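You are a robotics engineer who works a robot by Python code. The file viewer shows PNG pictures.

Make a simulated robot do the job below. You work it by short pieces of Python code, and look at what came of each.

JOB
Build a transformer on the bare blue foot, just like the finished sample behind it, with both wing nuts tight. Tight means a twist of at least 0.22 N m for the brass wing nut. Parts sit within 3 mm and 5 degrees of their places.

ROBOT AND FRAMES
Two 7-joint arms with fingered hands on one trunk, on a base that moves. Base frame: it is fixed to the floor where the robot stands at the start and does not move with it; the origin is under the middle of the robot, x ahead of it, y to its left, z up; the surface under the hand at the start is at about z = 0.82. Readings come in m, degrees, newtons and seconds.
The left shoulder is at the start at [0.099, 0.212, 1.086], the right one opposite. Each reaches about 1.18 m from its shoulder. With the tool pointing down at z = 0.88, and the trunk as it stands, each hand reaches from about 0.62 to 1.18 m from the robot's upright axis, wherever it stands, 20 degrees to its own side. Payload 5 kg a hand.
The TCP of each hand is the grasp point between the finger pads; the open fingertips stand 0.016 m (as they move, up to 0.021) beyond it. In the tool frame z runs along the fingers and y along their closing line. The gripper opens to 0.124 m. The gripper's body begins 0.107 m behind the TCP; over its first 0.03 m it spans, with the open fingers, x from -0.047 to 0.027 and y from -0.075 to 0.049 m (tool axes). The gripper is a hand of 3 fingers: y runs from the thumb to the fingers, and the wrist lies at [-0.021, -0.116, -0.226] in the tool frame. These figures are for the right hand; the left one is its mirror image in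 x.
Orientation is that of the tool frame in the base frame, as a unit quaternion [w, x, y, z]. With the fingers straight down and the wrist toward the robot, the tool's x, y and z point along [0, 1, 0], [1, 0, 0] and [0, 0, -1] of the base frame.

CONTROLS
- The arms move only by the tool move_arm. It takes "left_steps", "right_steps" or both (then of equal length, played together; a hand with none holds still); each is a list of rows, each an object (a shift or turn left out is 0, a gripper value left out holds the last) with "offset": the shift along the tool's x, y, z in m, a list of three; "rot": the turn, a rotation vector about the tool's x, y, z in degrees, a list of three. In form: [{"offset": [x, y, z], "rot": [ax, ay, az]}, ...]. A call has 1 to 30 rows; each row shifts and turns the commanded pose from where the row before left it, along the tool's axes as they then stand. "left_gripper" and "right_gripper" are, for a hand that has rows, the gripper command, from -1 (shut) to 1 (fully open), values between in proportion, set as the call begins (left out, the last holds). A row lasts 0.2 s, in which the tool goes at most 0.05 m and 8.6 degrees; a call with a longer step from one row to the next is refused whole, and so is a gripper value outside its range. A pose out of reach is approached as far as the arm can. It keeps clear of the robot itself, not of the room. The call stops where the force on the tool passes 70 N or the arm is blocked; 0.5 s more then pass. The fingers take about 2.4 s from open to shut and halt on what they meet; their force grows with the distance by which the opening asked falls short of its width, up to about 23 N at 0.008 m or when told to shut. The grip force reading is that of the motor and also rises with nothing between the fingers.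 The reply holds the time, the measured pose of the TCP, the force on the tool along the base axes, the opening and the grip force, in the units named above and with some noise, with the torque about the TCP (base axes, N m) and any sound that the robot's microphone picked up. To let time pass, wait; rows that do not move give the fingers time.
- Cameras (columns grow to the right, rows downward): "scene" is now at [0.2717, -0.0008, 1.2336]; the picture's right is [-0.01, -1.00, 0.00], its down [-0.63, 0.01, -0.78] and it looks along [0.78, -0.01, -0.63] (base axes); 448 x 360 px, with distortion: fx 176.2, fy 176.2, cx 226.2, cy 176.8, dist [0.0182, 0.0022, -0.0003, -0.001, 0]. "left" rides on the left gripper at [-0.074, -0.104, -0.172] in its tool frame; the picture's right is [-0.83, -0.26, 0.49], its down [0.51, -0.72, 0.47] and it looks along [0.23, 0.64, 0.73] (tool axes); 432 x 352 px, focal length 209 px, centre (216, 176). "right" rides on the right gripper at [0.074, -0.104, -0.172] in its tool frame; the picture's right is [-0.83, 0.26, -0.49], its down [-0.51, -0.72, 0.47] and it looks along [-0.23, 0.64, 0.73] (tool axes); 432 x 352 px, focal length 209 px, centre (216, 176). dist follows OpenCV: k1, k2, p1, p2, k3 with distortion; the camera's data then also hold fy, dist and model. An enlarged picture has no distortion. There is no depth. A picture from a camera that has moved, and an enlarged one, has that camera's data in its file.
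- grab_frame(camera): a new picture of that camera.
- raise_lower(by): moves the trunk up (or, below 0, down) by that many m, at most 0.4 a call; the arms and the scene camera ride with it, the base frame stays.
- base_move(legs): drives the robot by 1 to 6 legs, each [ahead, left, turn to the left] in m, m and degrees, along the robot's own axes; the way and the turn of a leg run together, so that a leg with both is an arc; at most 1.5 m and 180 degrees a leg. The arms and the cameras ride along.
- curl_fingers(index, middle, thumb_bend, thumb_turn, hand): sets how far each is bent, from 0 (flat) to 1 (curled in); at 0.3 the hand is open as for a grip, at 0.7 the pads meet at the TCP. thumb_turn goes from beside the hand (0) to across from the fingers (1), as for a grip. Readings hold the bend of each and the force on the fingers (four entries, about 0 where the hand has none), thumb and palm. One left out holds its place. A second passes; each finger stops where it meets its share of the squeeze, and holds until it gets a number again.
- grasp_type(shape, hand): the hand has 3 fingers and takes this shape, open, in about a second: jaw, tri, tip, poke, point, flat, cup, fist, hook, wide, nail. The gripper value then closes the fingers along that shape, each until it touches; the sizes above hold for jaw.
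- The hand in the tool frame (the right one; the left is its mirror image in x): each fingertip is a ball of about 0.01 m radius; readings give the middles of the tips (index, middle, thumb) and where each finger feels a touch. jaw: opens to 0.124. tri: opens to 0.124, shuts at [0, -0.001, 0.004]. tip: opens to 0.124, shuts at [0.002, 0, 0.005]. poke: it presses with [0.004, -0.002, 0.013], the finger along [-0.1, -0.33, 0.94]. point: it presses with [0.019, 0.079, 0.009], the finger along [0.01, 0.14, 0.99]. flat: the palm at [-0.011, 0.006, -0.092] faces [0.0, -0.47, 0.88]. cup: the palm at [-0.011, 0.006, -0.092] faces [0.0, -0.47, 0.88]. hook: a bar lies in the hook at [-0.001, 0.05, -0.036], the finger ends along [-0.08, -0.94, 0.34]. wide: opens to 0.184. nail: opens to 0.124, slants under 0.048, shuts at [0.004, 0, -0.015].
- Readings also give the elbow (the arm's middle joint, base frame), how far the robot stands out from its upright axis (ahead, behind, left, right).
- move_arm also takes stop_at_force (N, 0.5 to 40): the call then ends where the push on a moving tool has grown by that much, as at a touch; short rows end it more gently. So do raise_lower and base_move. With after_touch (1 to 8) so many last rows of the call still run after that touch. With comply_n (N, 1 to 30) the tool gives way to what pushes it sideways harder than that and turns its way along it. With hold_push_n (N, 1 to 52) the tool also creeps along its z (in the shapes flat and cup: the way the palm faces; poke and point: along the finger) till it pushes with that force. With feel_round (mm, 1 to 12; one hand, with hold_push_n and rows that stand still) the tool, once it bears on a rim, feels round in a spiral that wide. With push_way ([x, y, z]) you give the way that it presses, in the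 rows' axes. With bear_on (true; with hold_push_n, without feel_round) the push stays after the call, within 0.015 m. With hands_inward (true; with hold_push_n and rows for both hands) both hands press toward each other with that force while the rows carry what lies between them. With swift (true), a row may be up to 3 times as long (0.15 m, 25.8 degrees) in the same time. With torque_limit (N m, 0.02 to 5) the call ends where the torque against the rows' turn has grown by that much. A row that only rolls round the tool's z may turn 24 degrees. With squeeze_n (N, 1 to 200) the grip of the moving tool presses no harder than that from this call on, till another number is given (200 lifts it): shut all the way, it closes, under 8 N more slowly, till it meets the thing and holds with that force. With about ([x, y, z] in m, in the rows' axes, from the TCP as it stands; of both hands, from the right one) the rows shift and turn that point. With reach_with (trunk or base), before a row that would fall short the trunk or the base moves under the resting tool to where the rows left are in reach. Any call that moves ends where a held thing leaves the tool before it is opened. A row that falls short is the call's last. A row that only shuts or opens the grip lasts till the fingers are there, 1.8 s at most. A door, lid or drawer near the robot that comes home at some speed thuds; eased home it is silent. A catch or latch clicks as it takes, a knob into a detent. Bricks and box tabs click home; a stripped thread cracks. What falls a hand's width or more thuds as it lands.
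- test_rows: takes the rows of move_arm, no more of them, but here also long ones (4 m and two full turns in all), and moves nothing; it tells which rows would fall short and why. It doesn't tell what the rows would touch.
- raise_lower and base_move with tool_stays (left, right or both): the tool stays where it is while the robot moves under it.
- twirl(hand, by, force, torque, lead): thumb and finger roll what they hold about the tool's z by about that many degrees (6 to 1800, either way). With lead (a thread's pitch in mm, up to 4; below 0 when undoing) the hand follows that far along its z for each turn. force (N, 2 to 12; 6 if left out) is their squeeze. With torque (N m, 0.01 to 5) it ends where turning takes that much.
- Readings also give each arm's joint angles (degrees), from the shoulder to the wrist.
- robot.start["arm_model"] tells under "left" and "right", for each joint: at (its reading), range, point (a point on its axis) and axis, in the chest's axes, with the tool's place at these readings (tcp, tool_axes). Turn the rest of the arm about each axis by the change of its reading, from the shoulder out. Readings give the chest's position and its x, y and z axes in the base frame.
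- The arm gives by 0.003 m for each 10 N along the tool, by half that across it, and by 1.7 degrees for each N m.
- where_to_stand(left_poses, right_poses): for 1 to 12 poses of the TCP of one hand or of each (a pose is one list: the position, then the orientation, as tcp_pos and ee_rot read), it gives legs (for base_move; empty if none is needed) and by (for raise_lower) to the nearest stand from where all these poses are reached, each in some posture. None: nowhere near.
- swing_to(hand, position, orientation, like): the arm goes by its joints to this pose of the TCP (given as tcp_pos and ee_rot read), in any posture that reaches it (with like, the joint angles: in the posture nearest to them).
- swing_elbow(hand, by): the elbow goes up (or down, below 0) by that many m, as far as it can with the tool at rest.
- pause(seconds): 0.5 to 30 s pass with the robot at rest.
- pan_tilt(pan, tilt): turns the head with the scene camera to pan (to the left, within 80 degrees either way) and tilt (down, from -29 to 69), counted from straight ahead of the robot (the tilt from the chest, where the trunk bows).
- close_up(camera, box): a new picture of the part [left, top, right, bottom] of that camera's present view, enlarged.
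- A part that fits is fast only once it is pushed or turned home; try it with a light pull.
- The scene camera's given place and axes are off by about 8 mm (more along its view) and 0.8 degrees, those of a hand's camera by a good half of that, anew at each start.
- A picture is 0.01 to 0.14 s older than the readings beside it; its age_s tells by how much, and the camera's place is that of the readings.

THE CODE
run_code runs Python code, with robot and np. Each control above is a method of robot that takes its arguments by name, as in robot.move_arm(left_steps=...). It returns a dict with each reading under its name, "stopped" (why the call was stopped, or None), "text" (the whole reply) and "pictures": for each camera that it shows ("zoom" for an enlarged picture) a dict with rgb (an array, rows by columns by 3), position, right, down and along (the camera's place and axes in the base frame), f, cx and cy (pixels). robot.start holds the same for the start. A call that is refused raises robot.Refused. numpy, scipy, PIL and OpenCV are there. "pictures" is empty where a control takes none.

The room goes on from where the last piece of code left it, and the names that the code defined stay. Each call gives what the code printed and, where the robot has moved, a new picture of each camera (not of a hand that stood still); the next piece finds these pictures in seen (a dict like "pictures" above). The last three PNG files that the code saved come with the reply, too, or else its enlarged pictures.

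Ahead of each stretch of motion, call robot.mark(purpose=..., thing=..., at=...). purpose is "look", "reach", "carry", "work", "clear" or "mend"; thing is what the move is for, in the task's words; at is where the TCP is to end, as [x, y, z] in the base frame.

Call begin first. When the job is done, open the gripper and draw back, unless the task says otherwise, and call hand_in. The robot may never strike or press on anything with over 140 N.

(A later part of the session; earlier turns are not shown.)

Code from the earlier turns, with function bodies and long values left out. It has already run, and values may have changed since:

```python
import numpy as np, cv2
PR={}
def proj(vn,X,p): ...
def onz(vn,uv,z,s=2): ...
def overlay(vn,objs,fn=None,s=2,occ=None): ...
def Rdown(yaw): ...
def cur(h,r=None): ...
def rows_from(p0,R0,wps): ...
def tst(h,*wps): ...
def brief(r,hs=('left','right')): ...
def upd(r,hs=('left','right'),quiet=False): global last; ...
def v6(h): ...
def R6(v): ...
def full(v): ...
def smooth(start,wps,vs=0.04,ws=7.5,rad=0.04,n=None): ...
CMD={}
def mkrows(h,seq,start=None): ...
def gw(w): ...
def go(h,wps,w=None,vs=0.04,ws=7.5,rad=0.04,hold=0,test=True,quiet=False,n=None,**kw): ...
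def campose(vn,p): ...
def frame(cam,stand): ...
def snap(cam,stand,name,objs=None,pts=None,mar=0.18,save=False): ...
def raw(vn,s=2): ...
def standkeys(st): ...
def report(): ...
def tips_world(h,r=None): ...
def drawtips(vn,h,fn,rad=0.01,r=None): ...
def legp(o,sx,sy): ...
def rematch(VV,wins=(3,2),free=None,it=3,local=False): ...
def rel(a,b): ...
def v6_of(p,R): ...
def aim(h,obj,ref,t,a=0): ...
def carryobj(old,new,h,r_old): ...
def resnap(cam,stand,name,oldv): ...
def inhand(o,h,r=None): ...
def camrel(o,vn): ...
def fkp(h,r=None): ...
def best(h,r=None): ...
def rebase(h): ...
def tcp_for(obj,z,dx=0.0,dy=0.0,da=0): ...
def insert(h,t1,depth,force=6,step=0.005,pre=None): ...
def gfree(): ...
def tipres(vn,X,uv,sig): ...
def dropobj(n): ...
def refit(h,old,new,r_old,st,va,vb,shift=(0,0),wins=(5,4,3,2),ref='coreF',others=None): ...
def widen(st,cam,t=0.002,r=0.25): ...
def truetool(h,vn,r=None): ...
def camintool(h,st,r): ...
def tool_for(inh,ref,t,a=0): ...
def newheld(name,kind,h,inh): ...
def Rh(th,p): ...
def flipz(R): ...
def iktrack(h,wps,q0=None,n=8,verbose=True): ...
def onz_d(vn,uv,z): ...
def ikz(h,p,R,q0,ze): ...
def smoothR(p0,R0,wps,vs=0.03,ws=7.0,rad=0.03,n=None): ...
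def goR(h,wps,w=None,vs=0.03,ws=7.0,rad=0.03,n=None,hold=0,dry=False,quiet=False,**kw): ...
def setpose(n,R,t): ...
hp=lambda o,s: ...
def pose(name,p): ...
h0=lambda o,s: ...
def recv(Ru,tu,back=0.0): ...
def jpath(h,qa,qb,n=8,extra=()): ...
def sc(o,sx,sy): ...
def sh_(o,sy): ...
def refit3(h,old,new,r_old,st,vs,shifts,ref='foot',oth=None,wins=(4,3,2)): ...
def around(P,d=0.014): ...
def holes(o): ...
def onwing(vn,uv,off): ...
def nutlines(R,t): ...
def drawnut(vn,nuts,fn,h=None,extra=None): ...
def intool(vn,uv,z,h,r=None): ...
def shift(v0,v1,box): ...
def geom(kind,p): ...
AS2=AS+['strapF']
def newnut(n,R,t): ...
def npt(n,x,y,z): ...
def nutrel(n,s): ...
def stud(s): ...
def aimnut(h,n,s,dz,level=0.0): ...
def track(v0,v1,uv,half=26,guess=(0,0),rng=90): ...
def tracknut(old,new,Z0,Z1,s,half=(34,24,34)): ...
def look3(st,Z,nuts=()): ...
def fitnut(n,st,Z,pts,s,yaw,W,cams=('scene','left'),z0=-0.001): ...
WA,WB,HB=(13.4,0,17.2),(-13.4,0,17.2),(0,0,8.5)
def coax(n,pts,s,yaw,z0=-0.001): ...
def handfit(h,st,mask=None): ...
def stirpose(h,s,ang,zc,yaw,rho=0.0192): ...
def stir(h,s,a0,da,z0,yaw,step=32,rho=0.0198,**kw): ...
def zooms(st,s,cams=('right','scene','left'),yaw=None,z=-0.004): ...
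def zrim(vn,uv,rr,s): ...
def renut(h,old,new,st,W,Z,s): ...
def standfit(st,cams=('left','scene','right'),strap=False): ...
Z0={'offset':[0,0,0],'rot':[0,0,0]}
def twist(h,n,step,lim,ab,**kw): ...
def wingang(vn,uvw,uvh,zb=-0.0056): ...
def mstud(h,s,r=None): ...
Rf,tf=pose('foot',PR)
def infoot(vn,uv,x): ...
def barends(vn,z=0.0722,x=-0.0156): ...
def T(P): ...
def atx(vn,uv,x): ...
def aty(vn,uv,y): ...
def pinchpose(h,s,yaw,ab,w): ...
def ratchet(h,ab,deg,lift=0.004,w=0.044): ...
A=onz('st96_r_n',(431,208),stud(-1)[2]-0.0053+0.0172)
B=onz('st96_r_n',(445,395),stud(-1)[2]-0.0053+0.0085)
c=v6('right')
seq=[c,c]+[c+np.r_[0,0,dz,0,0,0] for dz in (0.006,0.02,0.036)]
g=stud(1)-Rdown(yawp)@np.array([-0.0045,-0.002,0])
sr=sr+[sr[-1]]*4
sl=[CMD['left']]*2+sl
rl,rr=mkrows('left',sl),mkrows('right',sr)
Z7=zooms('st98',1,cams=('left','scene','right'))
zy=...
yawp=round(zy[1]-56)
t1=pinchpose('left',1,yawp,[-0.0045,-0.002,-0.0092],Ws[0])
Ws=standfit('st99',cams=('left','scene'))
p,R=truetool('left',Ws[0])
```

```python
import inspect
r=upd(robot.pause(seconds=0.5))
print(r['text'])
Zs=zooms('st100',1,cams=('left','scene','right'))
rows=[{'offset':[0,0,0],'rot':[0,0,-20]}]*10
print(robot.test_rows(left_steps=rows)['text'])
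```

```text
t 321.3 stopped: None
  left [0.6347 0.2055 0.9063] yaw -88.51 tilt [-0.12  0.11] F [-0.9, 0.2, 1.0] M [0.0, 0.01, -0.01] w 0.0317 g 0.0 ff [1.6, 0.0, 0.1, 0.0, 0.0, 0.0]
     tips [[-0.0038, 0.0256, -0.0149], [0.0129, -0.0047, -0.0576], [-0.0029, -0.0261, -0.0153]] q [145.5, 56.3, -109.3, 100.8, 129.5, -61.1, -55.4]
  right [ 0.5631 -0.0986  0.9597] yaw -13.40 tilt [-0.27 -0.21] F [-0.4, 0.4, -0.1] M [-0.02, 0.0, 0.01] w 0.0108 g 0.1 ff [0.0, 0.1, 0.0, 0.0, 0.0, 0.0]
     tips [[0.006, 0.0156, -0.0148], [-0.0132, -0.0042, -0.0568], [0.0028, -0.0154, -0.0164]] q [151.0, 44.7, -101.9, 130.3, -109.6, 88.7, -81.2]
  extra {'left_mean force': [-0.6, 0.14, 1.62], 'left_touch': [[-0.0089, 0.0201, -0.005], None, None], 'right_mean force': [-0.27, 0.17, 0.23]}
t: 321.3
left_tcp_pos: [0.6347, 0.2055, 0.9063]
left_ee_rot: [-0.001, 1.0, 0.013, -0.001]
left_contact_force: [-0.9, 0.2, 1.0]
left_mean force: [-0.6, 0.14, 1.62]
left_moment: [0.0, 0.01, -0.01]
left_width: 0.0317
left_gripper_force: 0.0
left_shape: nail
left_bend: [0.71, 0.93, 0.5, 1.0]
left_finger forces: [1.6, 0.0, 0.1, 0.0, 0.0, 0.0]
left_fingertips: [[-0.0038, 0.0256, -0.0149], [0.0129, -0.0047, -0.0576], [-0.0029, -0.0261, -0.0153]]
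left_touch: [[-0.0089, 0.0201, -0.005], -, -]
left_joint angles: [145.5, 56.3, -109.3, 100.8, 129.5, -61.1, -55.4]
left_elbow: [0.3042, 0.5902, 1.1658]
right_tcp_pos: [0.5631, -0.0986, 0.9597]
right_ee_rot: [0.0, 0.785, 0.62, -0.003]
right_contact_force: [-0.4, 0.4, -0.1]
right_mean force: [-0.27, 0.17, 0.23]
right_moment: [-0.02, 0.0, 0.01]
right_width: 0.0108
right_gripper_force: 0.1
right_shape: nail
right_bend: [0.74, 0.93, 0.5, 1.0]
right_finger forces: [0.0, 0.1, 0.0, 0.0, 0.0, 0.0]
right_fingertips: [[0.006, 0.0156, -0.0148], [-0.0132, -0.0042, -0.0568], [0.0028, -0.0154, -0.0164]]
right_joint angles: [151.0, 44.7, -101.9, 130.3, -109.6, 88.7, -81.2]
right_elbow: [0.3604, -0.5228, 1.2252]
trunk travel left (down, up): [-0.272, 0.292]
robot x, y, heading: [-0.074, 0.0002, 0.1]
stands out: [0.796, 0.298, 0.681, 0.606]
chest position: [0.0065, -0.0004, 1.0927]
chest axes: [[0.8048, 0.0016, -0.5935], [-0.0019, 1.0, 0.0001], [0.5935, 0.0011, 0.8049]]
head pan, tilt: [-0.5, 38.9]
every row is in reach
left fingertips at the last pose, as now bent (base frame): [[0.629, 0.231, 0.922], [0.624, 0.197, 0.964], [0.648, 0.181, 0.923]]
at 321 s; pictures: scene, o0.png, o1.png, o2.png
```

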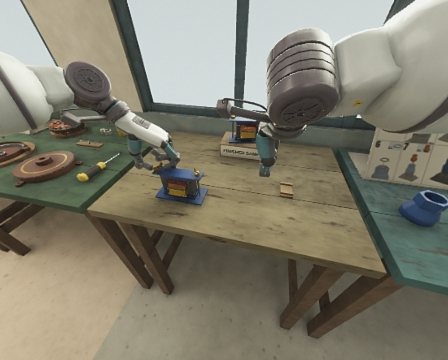

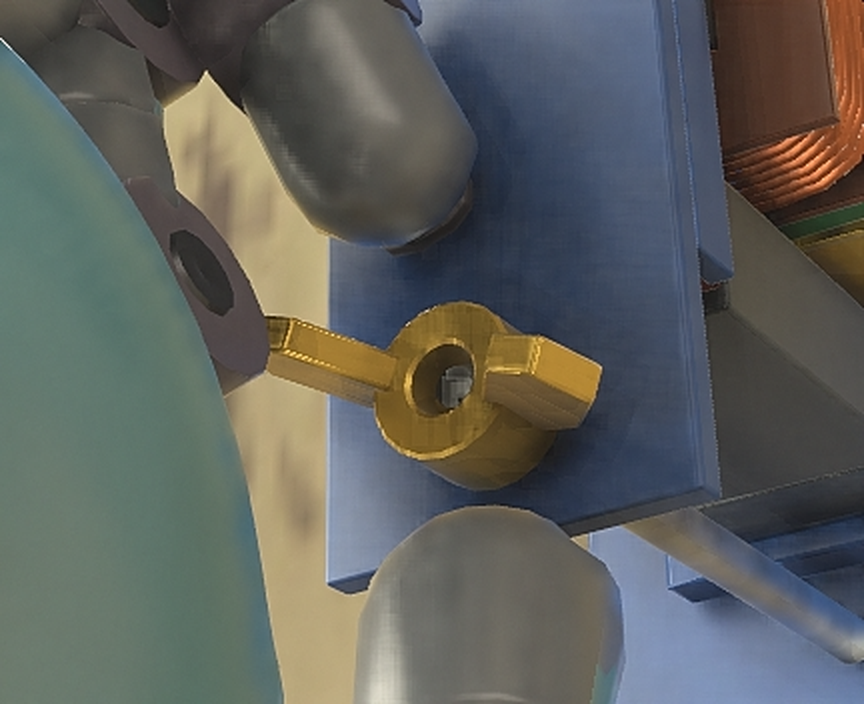

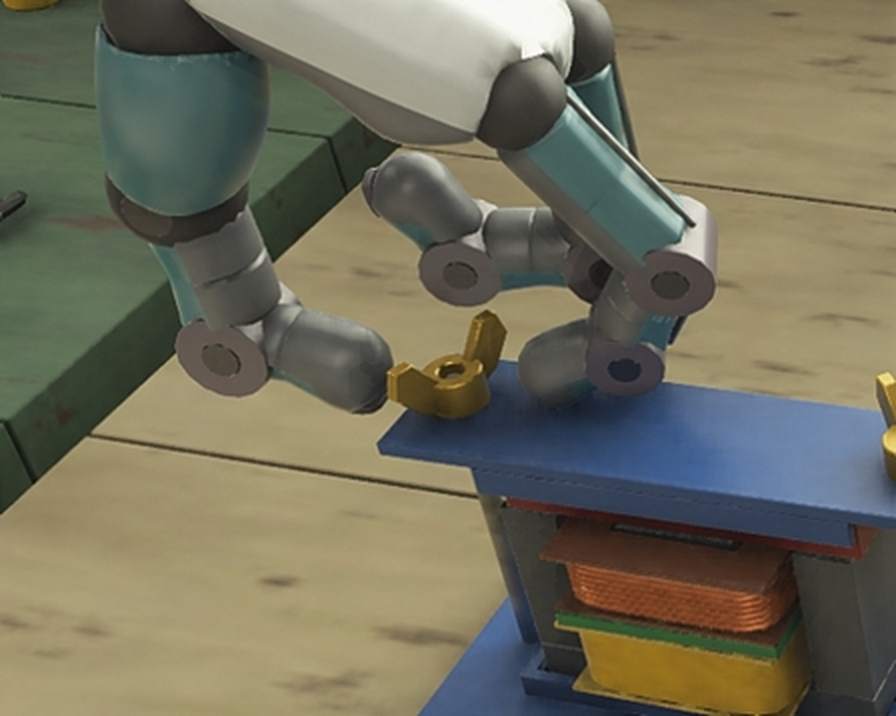

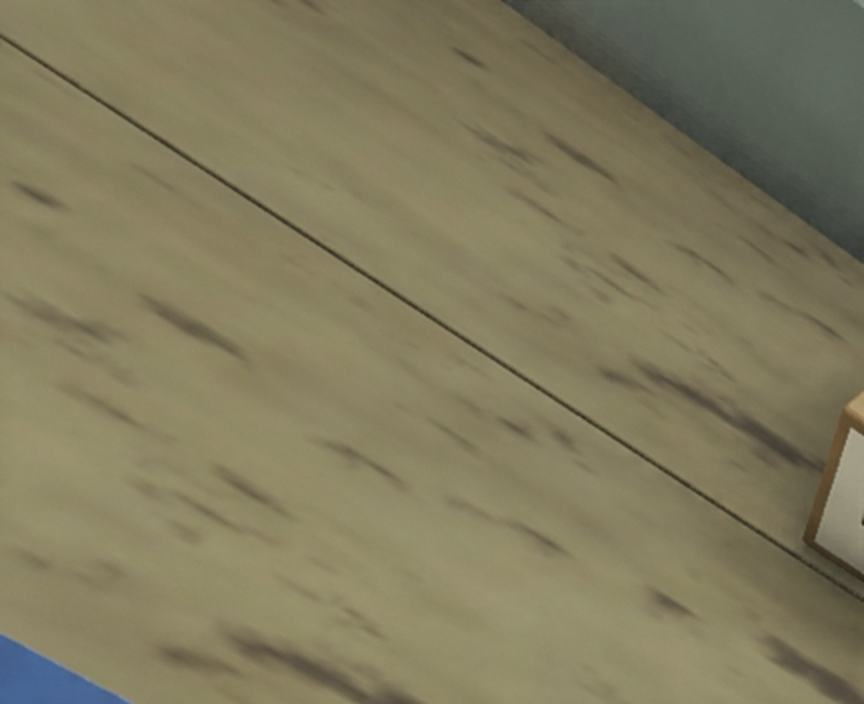

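```python
robot.mark(purpose='mend',thing='left wing nut (slacken it to free the red bar)',at=[0.6345,0.206,0.9085])
rows=[{'offset':[0,-0.00035,-0.001],'rot':[0,0,0]}]*2+[Z0]*5
r=upd(robot.move_arm(left_steps=rows,left_gripper=-1,squeeze_n=13),('left',))
print(mstud('left',1))
Zs=zooms('st101',1,cams=('left','scene'))
```

```text
t 323.3 stopped: None
  left [0.634  0.2062 0.9092] yaw -88.40 tilt [-0.12  0.23] F [-0.5, -1.8, 0.9] M [0.0, 0.01, 0.0] w 0.0082 g 13.4 ff [10.7, 0.0, 0.1, 0.0, 8.5, 0.0]
     tips [[-0.0061, 0.0136, -0.0135], [0.013, -0.0053, -0.0635], [-0.003, -0.016, -0.0174]] q [145.6, 56.3, -109.2, 100.9, 129.4, -61.3, -55.2]
  extra {'left_mean force': [0.04, -1.21, 0.19], 'left_touch': [[-0.0035, 0.0057, -0.0089], None, [-0.0028, -0.0084, -0.0112]], 'right_mean force': [-0.11, -0.07, 0.13], "left joints allow a turn about the tool's z of": [140.0, -210.0]}
-0.009
at 323 s; pictures: scene, left, o0.png, o1.png
```

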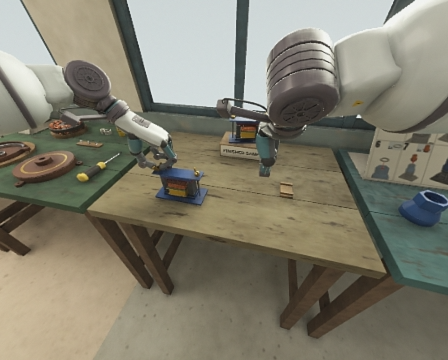

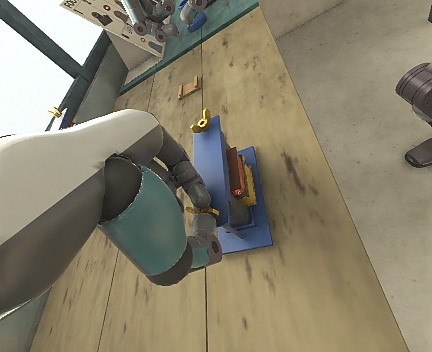

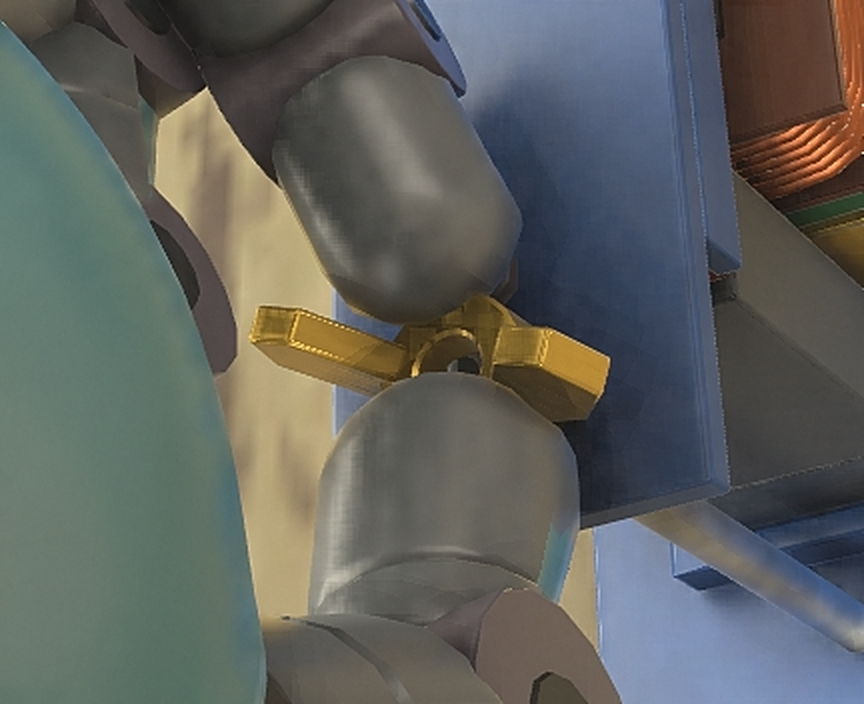

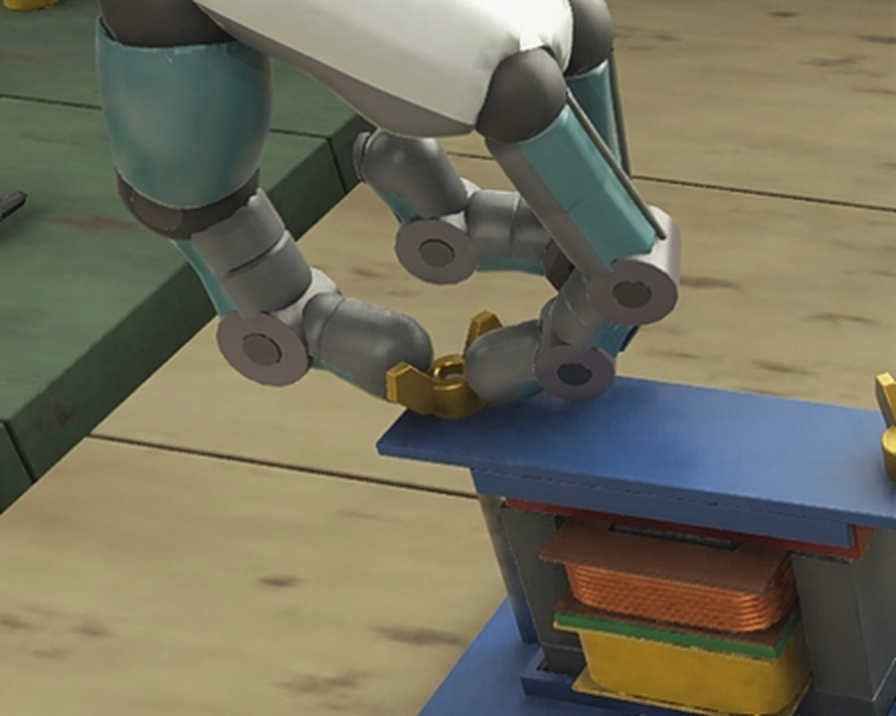

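```python
ABL2=[-0.0044,-0.0018,-0.010]
steps=[-3]*4+[-4]*8+[-6]*6
rows=[{'offset':[0,0,s_/360*0.001],'rot':[0,0,s_]} for s_ in steps]
r=upd(robot.move_arm(left_steps=rows,about=ABL2,torque_limit=0.48),('left',))
print(mstud('left',1),[l for l in r['text'].split('\n') if 'sound' in l or 'torque' in l])
Zs=zooms('st102',1,cams=('left','scene'))
```

```text
t 328.2 stopped: None
  left [0.6342 0.2104 0.91  ] yaw -8.60 tilt [ 0.22 -0.26] F [-1.0, -6.9, 1.6] M [0.02, 0.05, -0.12] w 0.0053 g 11.8 ff [16.9, 0.1, 0.0, 0.0, 12.8, 0.0]
     tips [[-0.0062, 0.011, -0.0149], [0.0133, -0.0026, -0.0688], [0.0005, -0.0173, -0.0165]] q [151.7, 60.1, -113.0, 123.0, 67.8, -61.3, 61.4]
  extra {'left_touch': [[0.0001, 0.0037, -0.0058], None, [-0.0016, -0.0098, -0.0081]], "left joints allow a turn about the tool's z of": [220.0, -120.0]}
-0.148 []
at 328 s; pictures: scene, left, o0.png, o1.png
```

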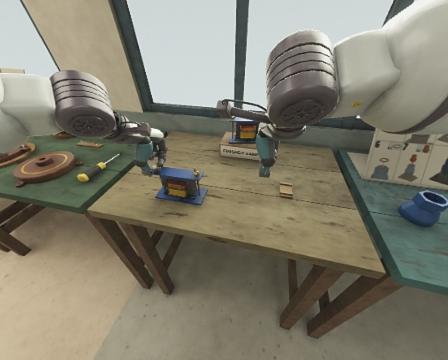

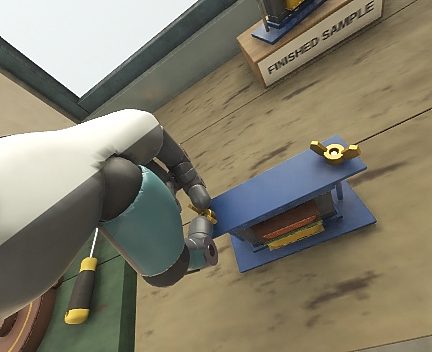

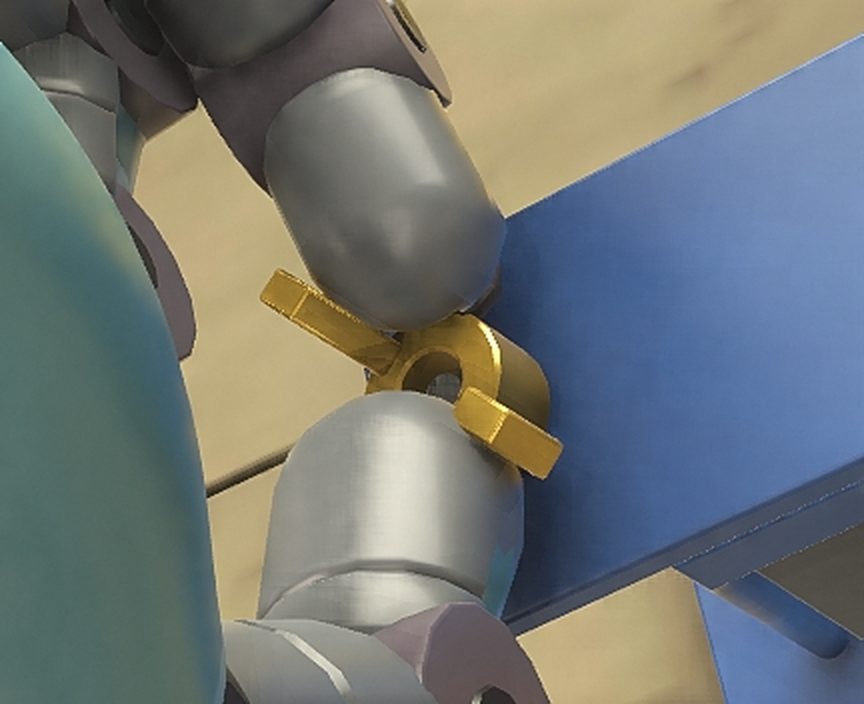

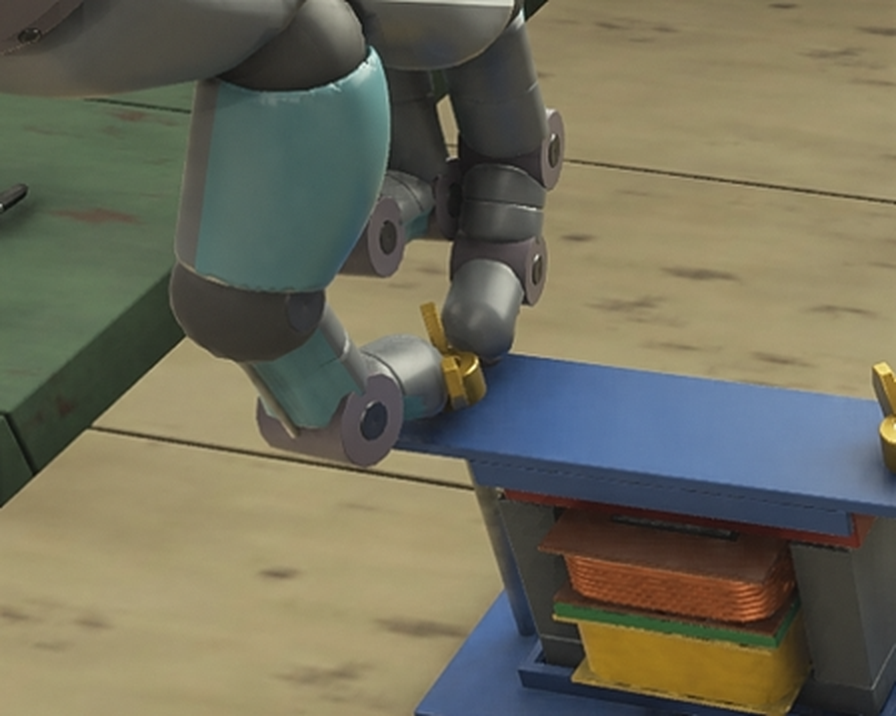

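```python
steps=[-5,-7]+[-8]*12+[-6,-3]
rows=[{'offset':[-0.0004 if i<2 else 0,0,s_/360*0.001],'rot':[0,0,s_]} for i,s_ in enumerate(steps)]
print(sum(steps),robot.test_rows(left_steps=rows)['text'])
r=upd(robot.move_arm(left_steps=rows,about=[-0.0038,-0.0024,-0.010],torque_limit=0.4),('left',))
print(mstud('left',1),[l for l in r['text'].split('\n') if 'sound' in l or 'torque' in l])
Zs=zooms('st103',1,cams=('left','scene'))
```

```text
-117 every row is in reach
left fingertips at the last pose, as now bent (base frame): [[0.635, 0.223, 0.923], [0.621, 0.204, 0.977], [0.637, 0.194, 0.925]]
t 331.9 stopped: None
  left [0.6257 0.2087 0.9115] yaw 108.76 tilt [0.06 0.36] F [-0.3, -0.4, 4.0] M [-0.04, -0.04, 0.01] w 0.005 g 12.4 ff [14.0, 0.0, 0.0, 0.0, 14.4, 0.0]
     tips [[-0.0075, 0.0105, -0.0136], [0.0127, -0.0032, -0.0712], [0.0005, -0.0173, -0.0165]] q [151.9, 33.4, -117.3, 102.3, 101.9, -110.7, 169.5]
  extra {'left_touch': [[-0.0019, 0.0032, -0.0079], None, [-0.0021, -0.0103, -0.0086]], "left joints allow a turn about the tool's z of": [330.0, 0.0]}
0.012 []
at 332 s; pictures: scene, left, o0.png, o1.png
```

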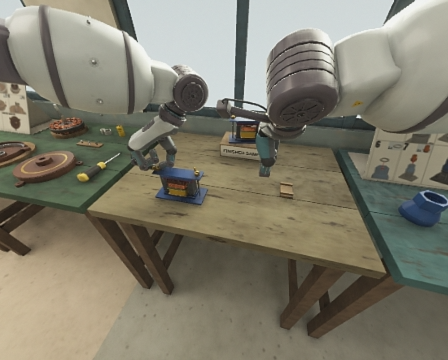

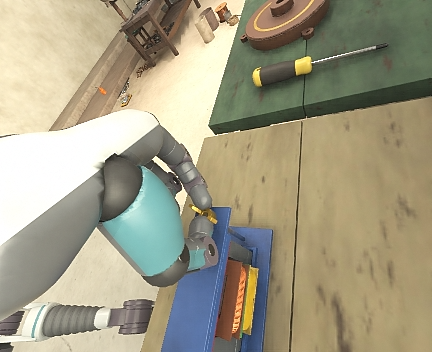

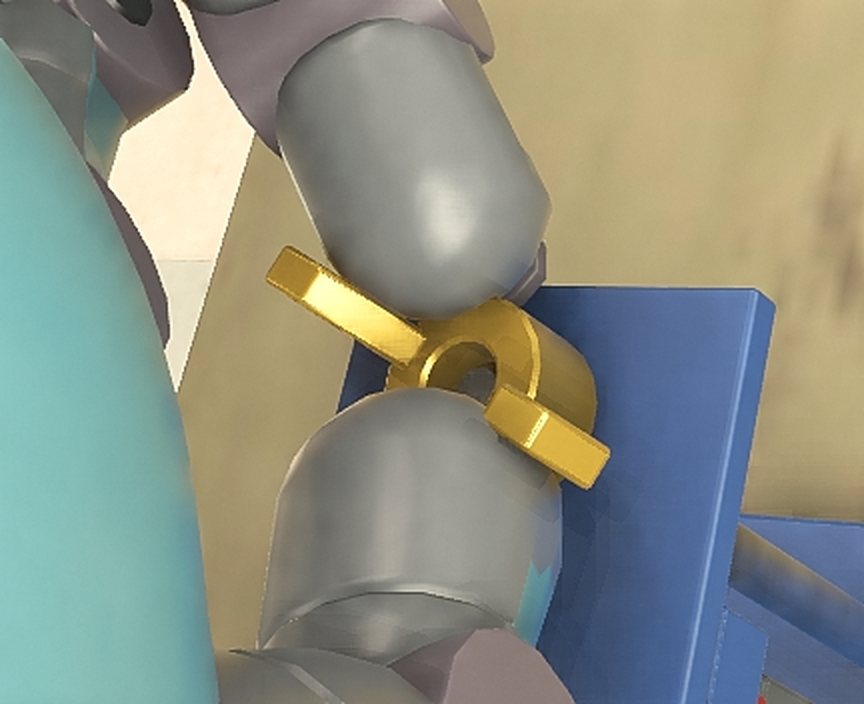

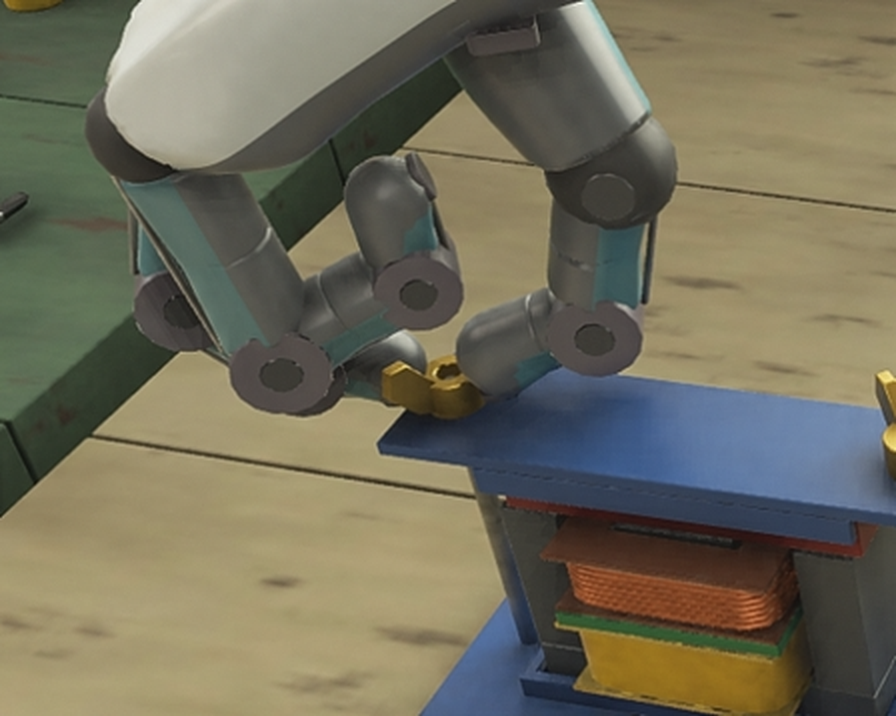

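```python
c=rebase('left');c[4:]=0;CMD['left']=c.copy();print(c)
robot.mark(purpose='mend',thing='left wing nut (let go, make room for the right hand)',at=[0.62,0.42,0.97])
up1=c+np.r_[0,0,0.012,0,0,0];up2=c+np.r_[0,0,0.035,0,0,0]
seq=[c]*3+[c+np.r_[0,0,0.003,0,0,0],up1]+smooth(up1,[up2,(0.62,0.30,0.965,70),(0.62,0.42,0.97,18)],0.03,7.5,0.02)
rows=mkrows('left',seq);print(len(rows),robot.test_rows(left_steps=rows)['text'])
```

```text
[  0.6266   0.2081   0.9115 108.7556   0.       0.    ]
20 every row is in reach
left fingertips at the last pose, as now bent (base frame): [[0.632, 0.417, 0.982], [0.613, 0.432, 1.039], [0.603, 0.416, 0.984]]
at 332 s; pictures: scene
```

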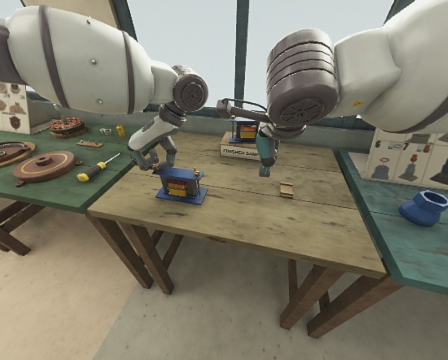

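```python
r=upd(robot.move_arm(left_steps=rows,left_gripper=gw(0.036),squeeze_n=200),('left','right'));CMD['left']=seq[-1].copy()
Ws=standfit('st104',cams=('scene',))
print(barends(Ws[0]))
overlay(Ws[0],AS2,'o0')
raw(Ws[0])
```

```text
t 338.1 stopped: None
  left [0.6178 0.4214 0.9682] yaw 17.98 tilt [0.16 0.03] F [-0.3, -0.4, 0.2] M [0.0, -0.01, -0.01] w 0.0359 g 0.1 ff [0.1, 0.1, 0.1, 0.0, 0.0, 0.1]
     tips [[-0.0035, 0.0278, -0.0143], [0.0135, -0.0042, -0.0569], [-0.0033, -0.0285, -0.015]] q [151.4, 77.4, -103.2, 119.3, 68.0, -78.3, 61.1]
  right [ 0.5632 -0.0978  0.9601] yaw -13.40 tilt [-0.27 -0.21] F [-0.5, -0.6, -0.2] M [-0.03, 0.02, 0.0] w 0.0108 g 0.0 ff [0.1, 0.1, 0.0, 0.0, 0.0, 0.0]
     tips [[0.006, 0.0156, -0.0148], [-0.0132, -0.0042, -0.0568], [0.0028, -0.0154, -0.0164]] q [151.0, 44.7, -101.9, 130.3, -109.6, 88.7, -81.2]
  extra {"left joints allow a turn about the tool's z of": [220.0, -120.0]}
edge med px 0.43364953561465147 n 553
(np.float64(-51.6), np.float64(44.8), np.float64(0.37))
at 338 s; pictures: scene, left, o0.png, st104_s_w.png
```

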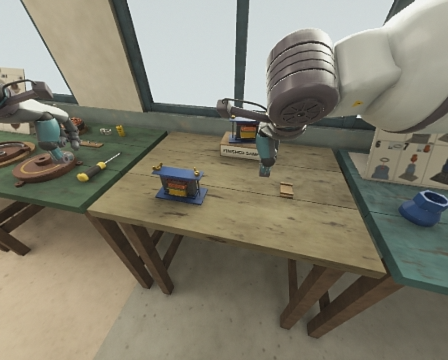

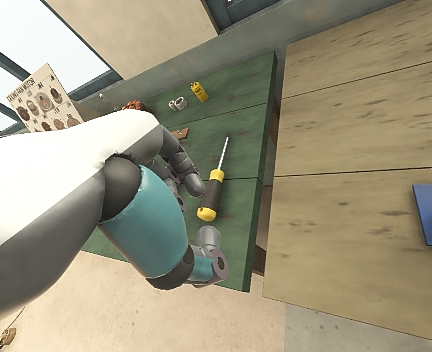

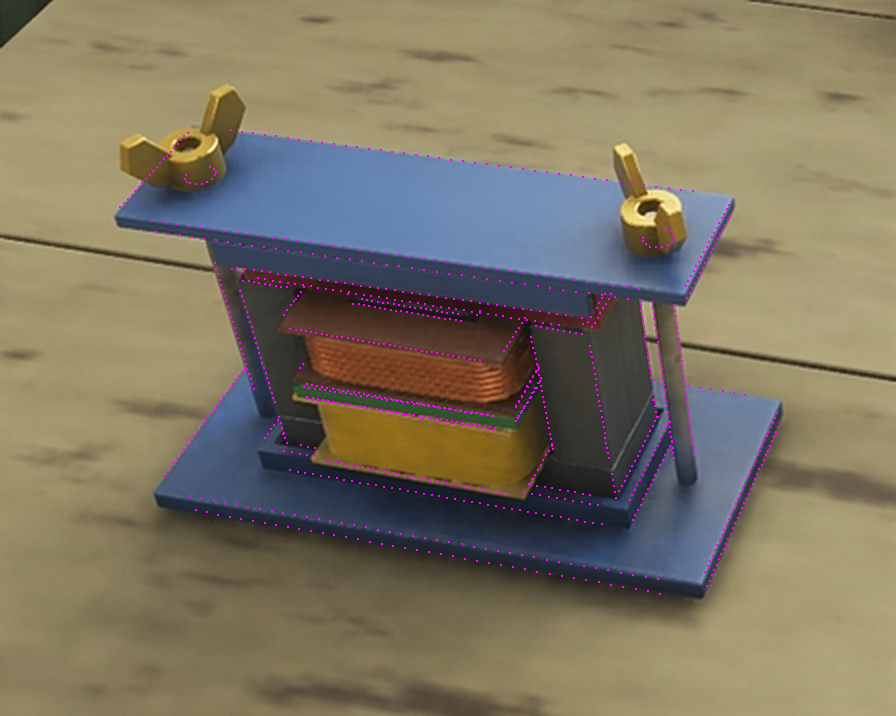

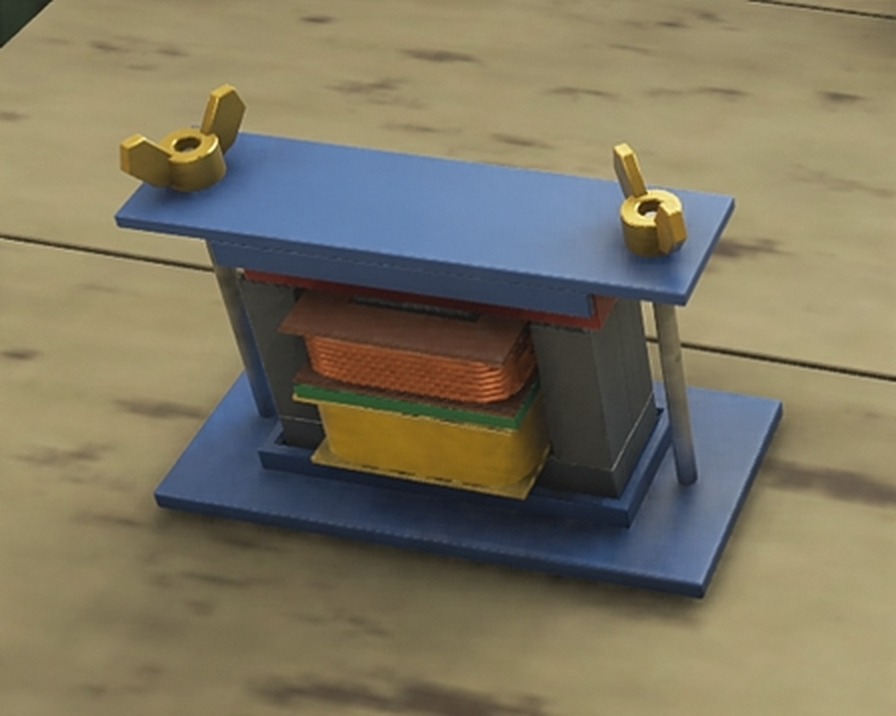

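```python
def footpose(x,y,z,tm=(0.0044,0.0001,-0.0156),yaw=-13.3):
    P=tf+Rf@np.array([x,y,z]);return np.r_[P-Rdown(yaw)@np.array(tm),yaw,0,0]
print(tf,footpose(0,-0.105,0.071))
robot.mark(purpose='mend',thing='red bar (push it back to the middle)',at=[float(v) for v in footpose(0,-0.105,0.071)[:3]])
r=upd(robot.curl_fingers(middle=0.3,hand='right'),('right',))
print(r['right_bend'])
```

```text
[0.6155 0.1477 0.8214] [  0.5903   0.0412   0.8768 -13.3      0.       0.    ]
t 339.5 stopped: None
  right [ 0.5632 -0.0978  0.9602] yaw -13.40 tilt [-0.27 -0.21] F [0.6, 0.2, -0.5] M [0.01, -0.02, -0.02] w 0.0172 g 0.1 ff [0.0, 0.0, 0.1, 0.1, 0.0, 0.0]
     tips [[0.0059, 0.0159, -0.0146], [-0.0139, 0.0084, -0.0301], [0.0028, -0.0154, -0.0164]] q [151.0, 44.7, -101.9, 130.3, -109.6, 88.7, -81.2]
  extra {'left_mean force': [0.12, 0.03, 0.01], 'right_mean force': [0.03, -0.21, -0.19]}
[0.73, 0.8, 0.5, 1.0]
at 339 s; pictures: scene, right
```

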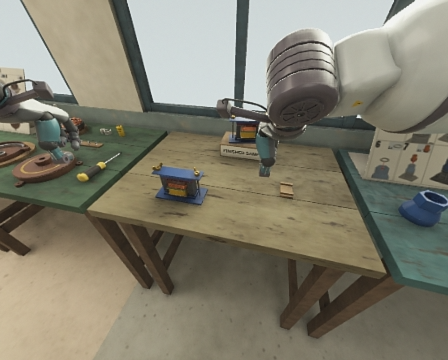

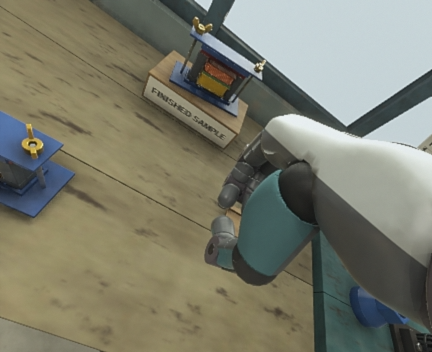

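```python
r=go('right',[(0.578,-0.02,0.91,-13.3),tuple(footpose(0,-0.108,0.073))],vs=0.025)
print(r['right_bend'])
```

```text
t 341.8 stopped: None
  right [0.5885 0.0389 0.8786] yaw -13.40 tilt [-0.22 -0.46] F [-0.8, -0.7, -0.1] M [0.01, 0.0, 0.01] w 0.017 g 0.0 ff [0.0, 0.0, 0.1, 0.1, 0.0, 0.1]
     tips [[0.0056, 0.0156, -0.0142], [-0.0145, 0.0577, 0.0009], [0.0028, -0.0154, -0.0164]] q [142.9, 25.5, -104.2, 120.9, -115.5, 88.9, -69.6]
  extra {"right joints allow a turn about the tool's z of": [280.0, -80.0]}
  cmd-meas mm [ 1.1 -0.6  0.2] [ 0.1   0.46 -0.22]
[0.73, 0.41, 0.5, 1.0]
at 342 s; pictures: scene, right
```

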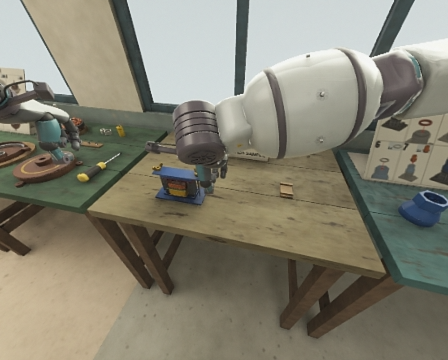

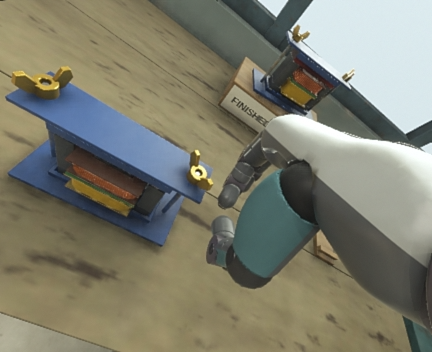

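```python
r=upd(robot.pause(seconds=0.5),('right',))
Ws=standfit('st105',cams=('right','scene'))
p,R=truetool('right',Ws[0])
T=(np.array(r['right_fingertips'])@R.T+p-tf)@Rf*1000
print('tips in foot (camera)',T.round(1))
print('tips in foot (readings)',((tips_world('right')-tf)@Rf*1000).round(1))
print('err',(p-CMD['right'][:3])*1000)
overlay(Ws[0],AS2,'o0')
pts=[tf+Rf@np.array([x,y,z]) for x in(-0.03,0.03) for y in (-0.125,-0.04) for z in (0.05,0.11)]
v=snap('scene','st105','n',pts=pts,mar=0);drawnut(v,[],'o1')
v2=snap('right','st105','n',pts=pts,mar=0);drawnut(v2,[],'o2')
for vv in (v,v2): print(proj(vv,np.array(r['right_fingertips'])@R.T+p,PR)*2)
```

```text
t 342.3 stopped: None
  right [0.5883 0.0389 0.8787] yaw -13.49 tilt [-0.27 -0.21] F [-0.4, 0.7, -0.3] M [-0.01, 0.0, 0.01] w 0.017 g 0.1 ff [0.1, 0.0, 0.0, 0.0, 0.0, 0.1]
     tips [[0.0056, 0.0156, -0.0142], [-0.0152, 0.0645, 0.0032], [0.0028, -0.0154, -0.0164]] q [142.9, 25.6, -104.1, 120.9, -115.6, 88.8, -69.6]
  extra {'left_mean force': [-0.06, -0.01, 0.37], 'right_mean force': [0.33, -0.02, 0.07]}
edge med px 0.4020805094363402 n 1088
tips in foot (camera) [[  13.7 -106.8   70. ]
 [  62.3 -128.3   52.7]
 [ -17.3 -109.1   72.2]]
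tips in foot (readings) [[  14.1 -106.5   71.4]
 [  62.9 -127.6   53.9]
 [ -16.9 -109.2   73.7]]
err [-1.768   0.6019 -1.5812]
[[575.9353 366.1644]
 [703.7518 313.6642]
 [549.0377 441.5063]]
[[552.7451 404.7614]
 [636.0035 309.4693]
 [531.1896 554.361 ]]
at 342 s; pictures: scene, o0.png, o1.png, o2.png
```

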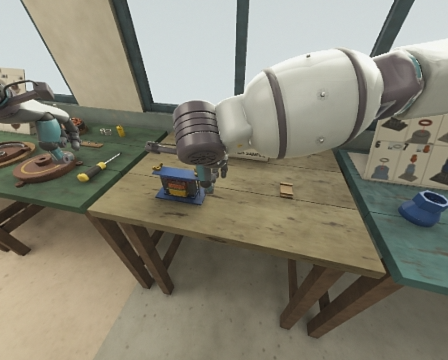

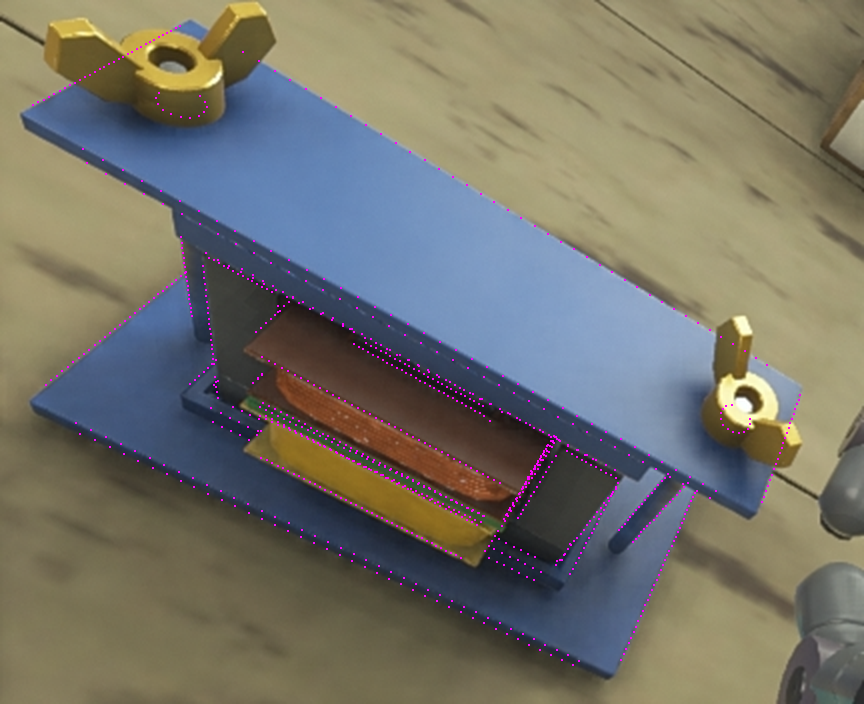

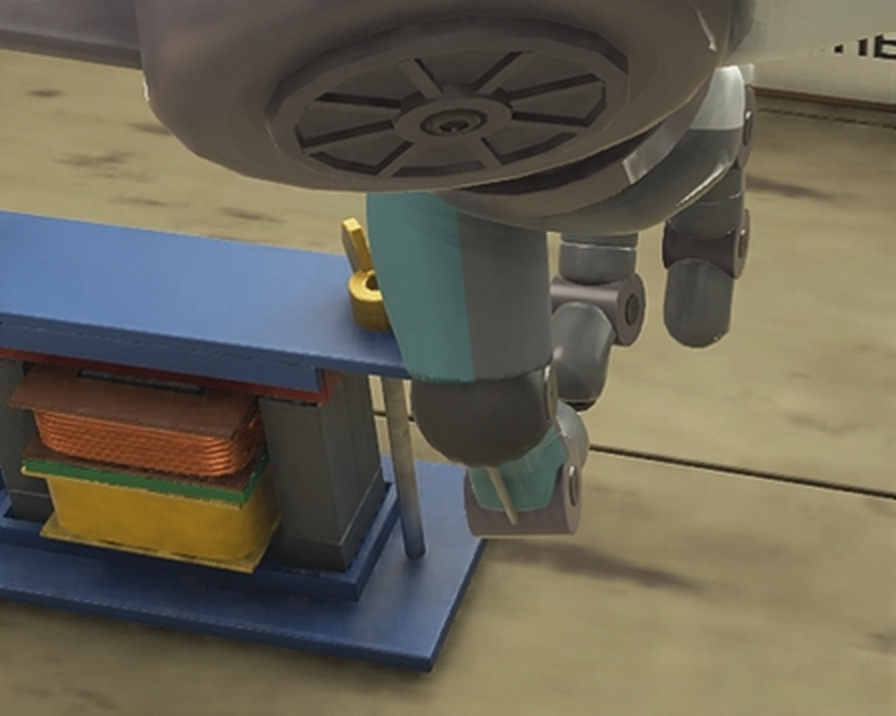

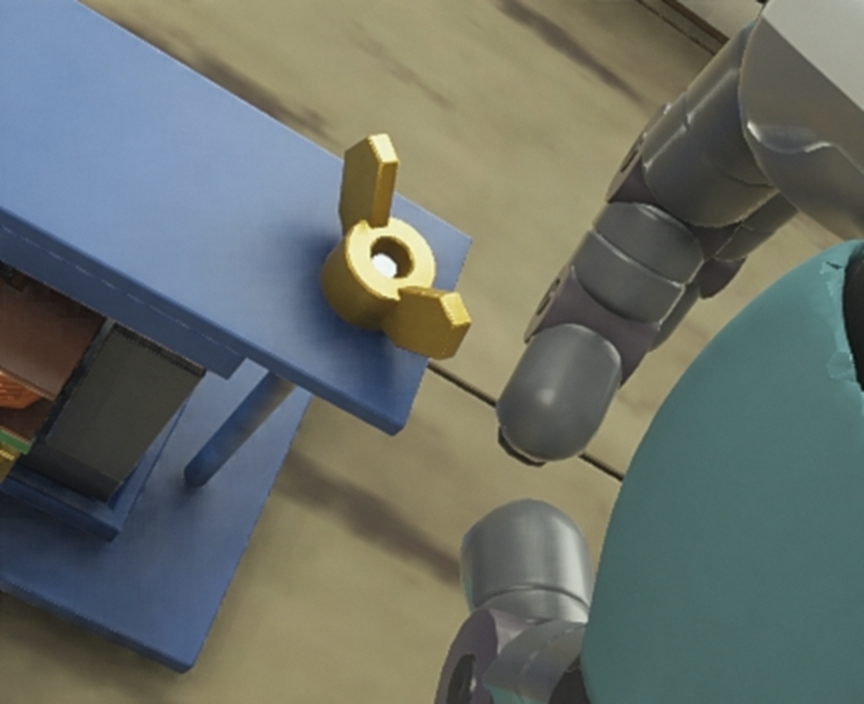

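```python
err=p-CMD['right'][:3]
tm=(0.0042,0.0001,-0.0153)
def fp(x,y,z,yaw=-16.5):
    v=footpose(x,y,z,tm,yaw);v[:3]-=err;return v
print(CMD['right'],fp(0,-0.108,0.071,-13.3))
print({k:round(v*1000,1) for k,v in PR.items() if k.startswith('strap.')})
robot.mark(purpose='mend',thing='red bar (push it back to the middle)',at=[float(v) for v in fp(0,-0.0583,0.0697)[:3]])
r=go('right',[fp(0,-0.092,0.0697),fp(0,-0.066,0.0697)],vs=0.005,rad=0.006,hold=1,stop_at_force=5)
Ws=standfit('st106',cams=('right','scene'))
p,R=truetool('right',Ws[0])
print('tips in foot (camera)',((np.array(r['right_fingertips'])@R.T+p-tf)@Rf*1000).round(1))
print('tips in foot (readings)',((tips_world('right')-tf)@Rf*1000).round(1))
pts=[tf+Rf@np.array([x,y,z]) for x in(-0.03,0.03) for y in (-0.09,-0.03) for z in (0.05,0.10)]
v2=snap('right','st106','n',pts=pts,mar=0);drawnut(v2,[],'o2')
raw(Ws[1]);print(barends(Ws[1]))
```

```text
[  0.5896   0.0383   0.8788 -13.3      0.       0.    ] [  0.5914   0.0379   0.8787 -13.3      0.       0.    ]
{'strap.x': 825.1, 'strap.y': 232.5, 'strap.z': 0.0, 'strap.a': -91924.6, 'strap.rx': 0.0, 'strap.ry': 0.0}
t 344.9 stopped: None
  right [0.5998 0.0804 0.878 ] yaw -16.58 tilt [-0.28 -0.21] F [0.4, 0.1, 0.0] M [0.0, 0.03, -0.02] w 0.0165 g 0.0 ff [0.0, 0.0, 0.0, 0.1, 0.0, 0.1]
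     tips [[0.0056, 0.0156, -0.0142], [-0.0156, 0.0725, 0.0047], [0.0028, -0.0154, -0.0164]] q [141.8, 19.7, -103.1, 115.3, -114.2, 91.0, -66.9]
  extra {"right joints allow a turn about the tool's z of": [280.0, -80.0]}
  cmd-meas mm [ 1.1 -1.6 -0.6] [ 0.08  0.21 -0.28]
edge med px 0.46658890625689986 n 1025
tips in foot (camera) [[ 17.1 -64.8  69.1]
 [ 72.5 -89.8  50.4]
 [-14.  -65.5  71.3]]
tips in foot (readings) [[ 16.1 -64.3  70.7]
 [ 71.6 -88.8  51.7]
 [-15.  -65.3  73. ]]
(np.float64(-21.2), np.float64(45.0), np.float64(0.36))
at 345 s; pictures: scene, right, o2.png, st106_s_w.png
```

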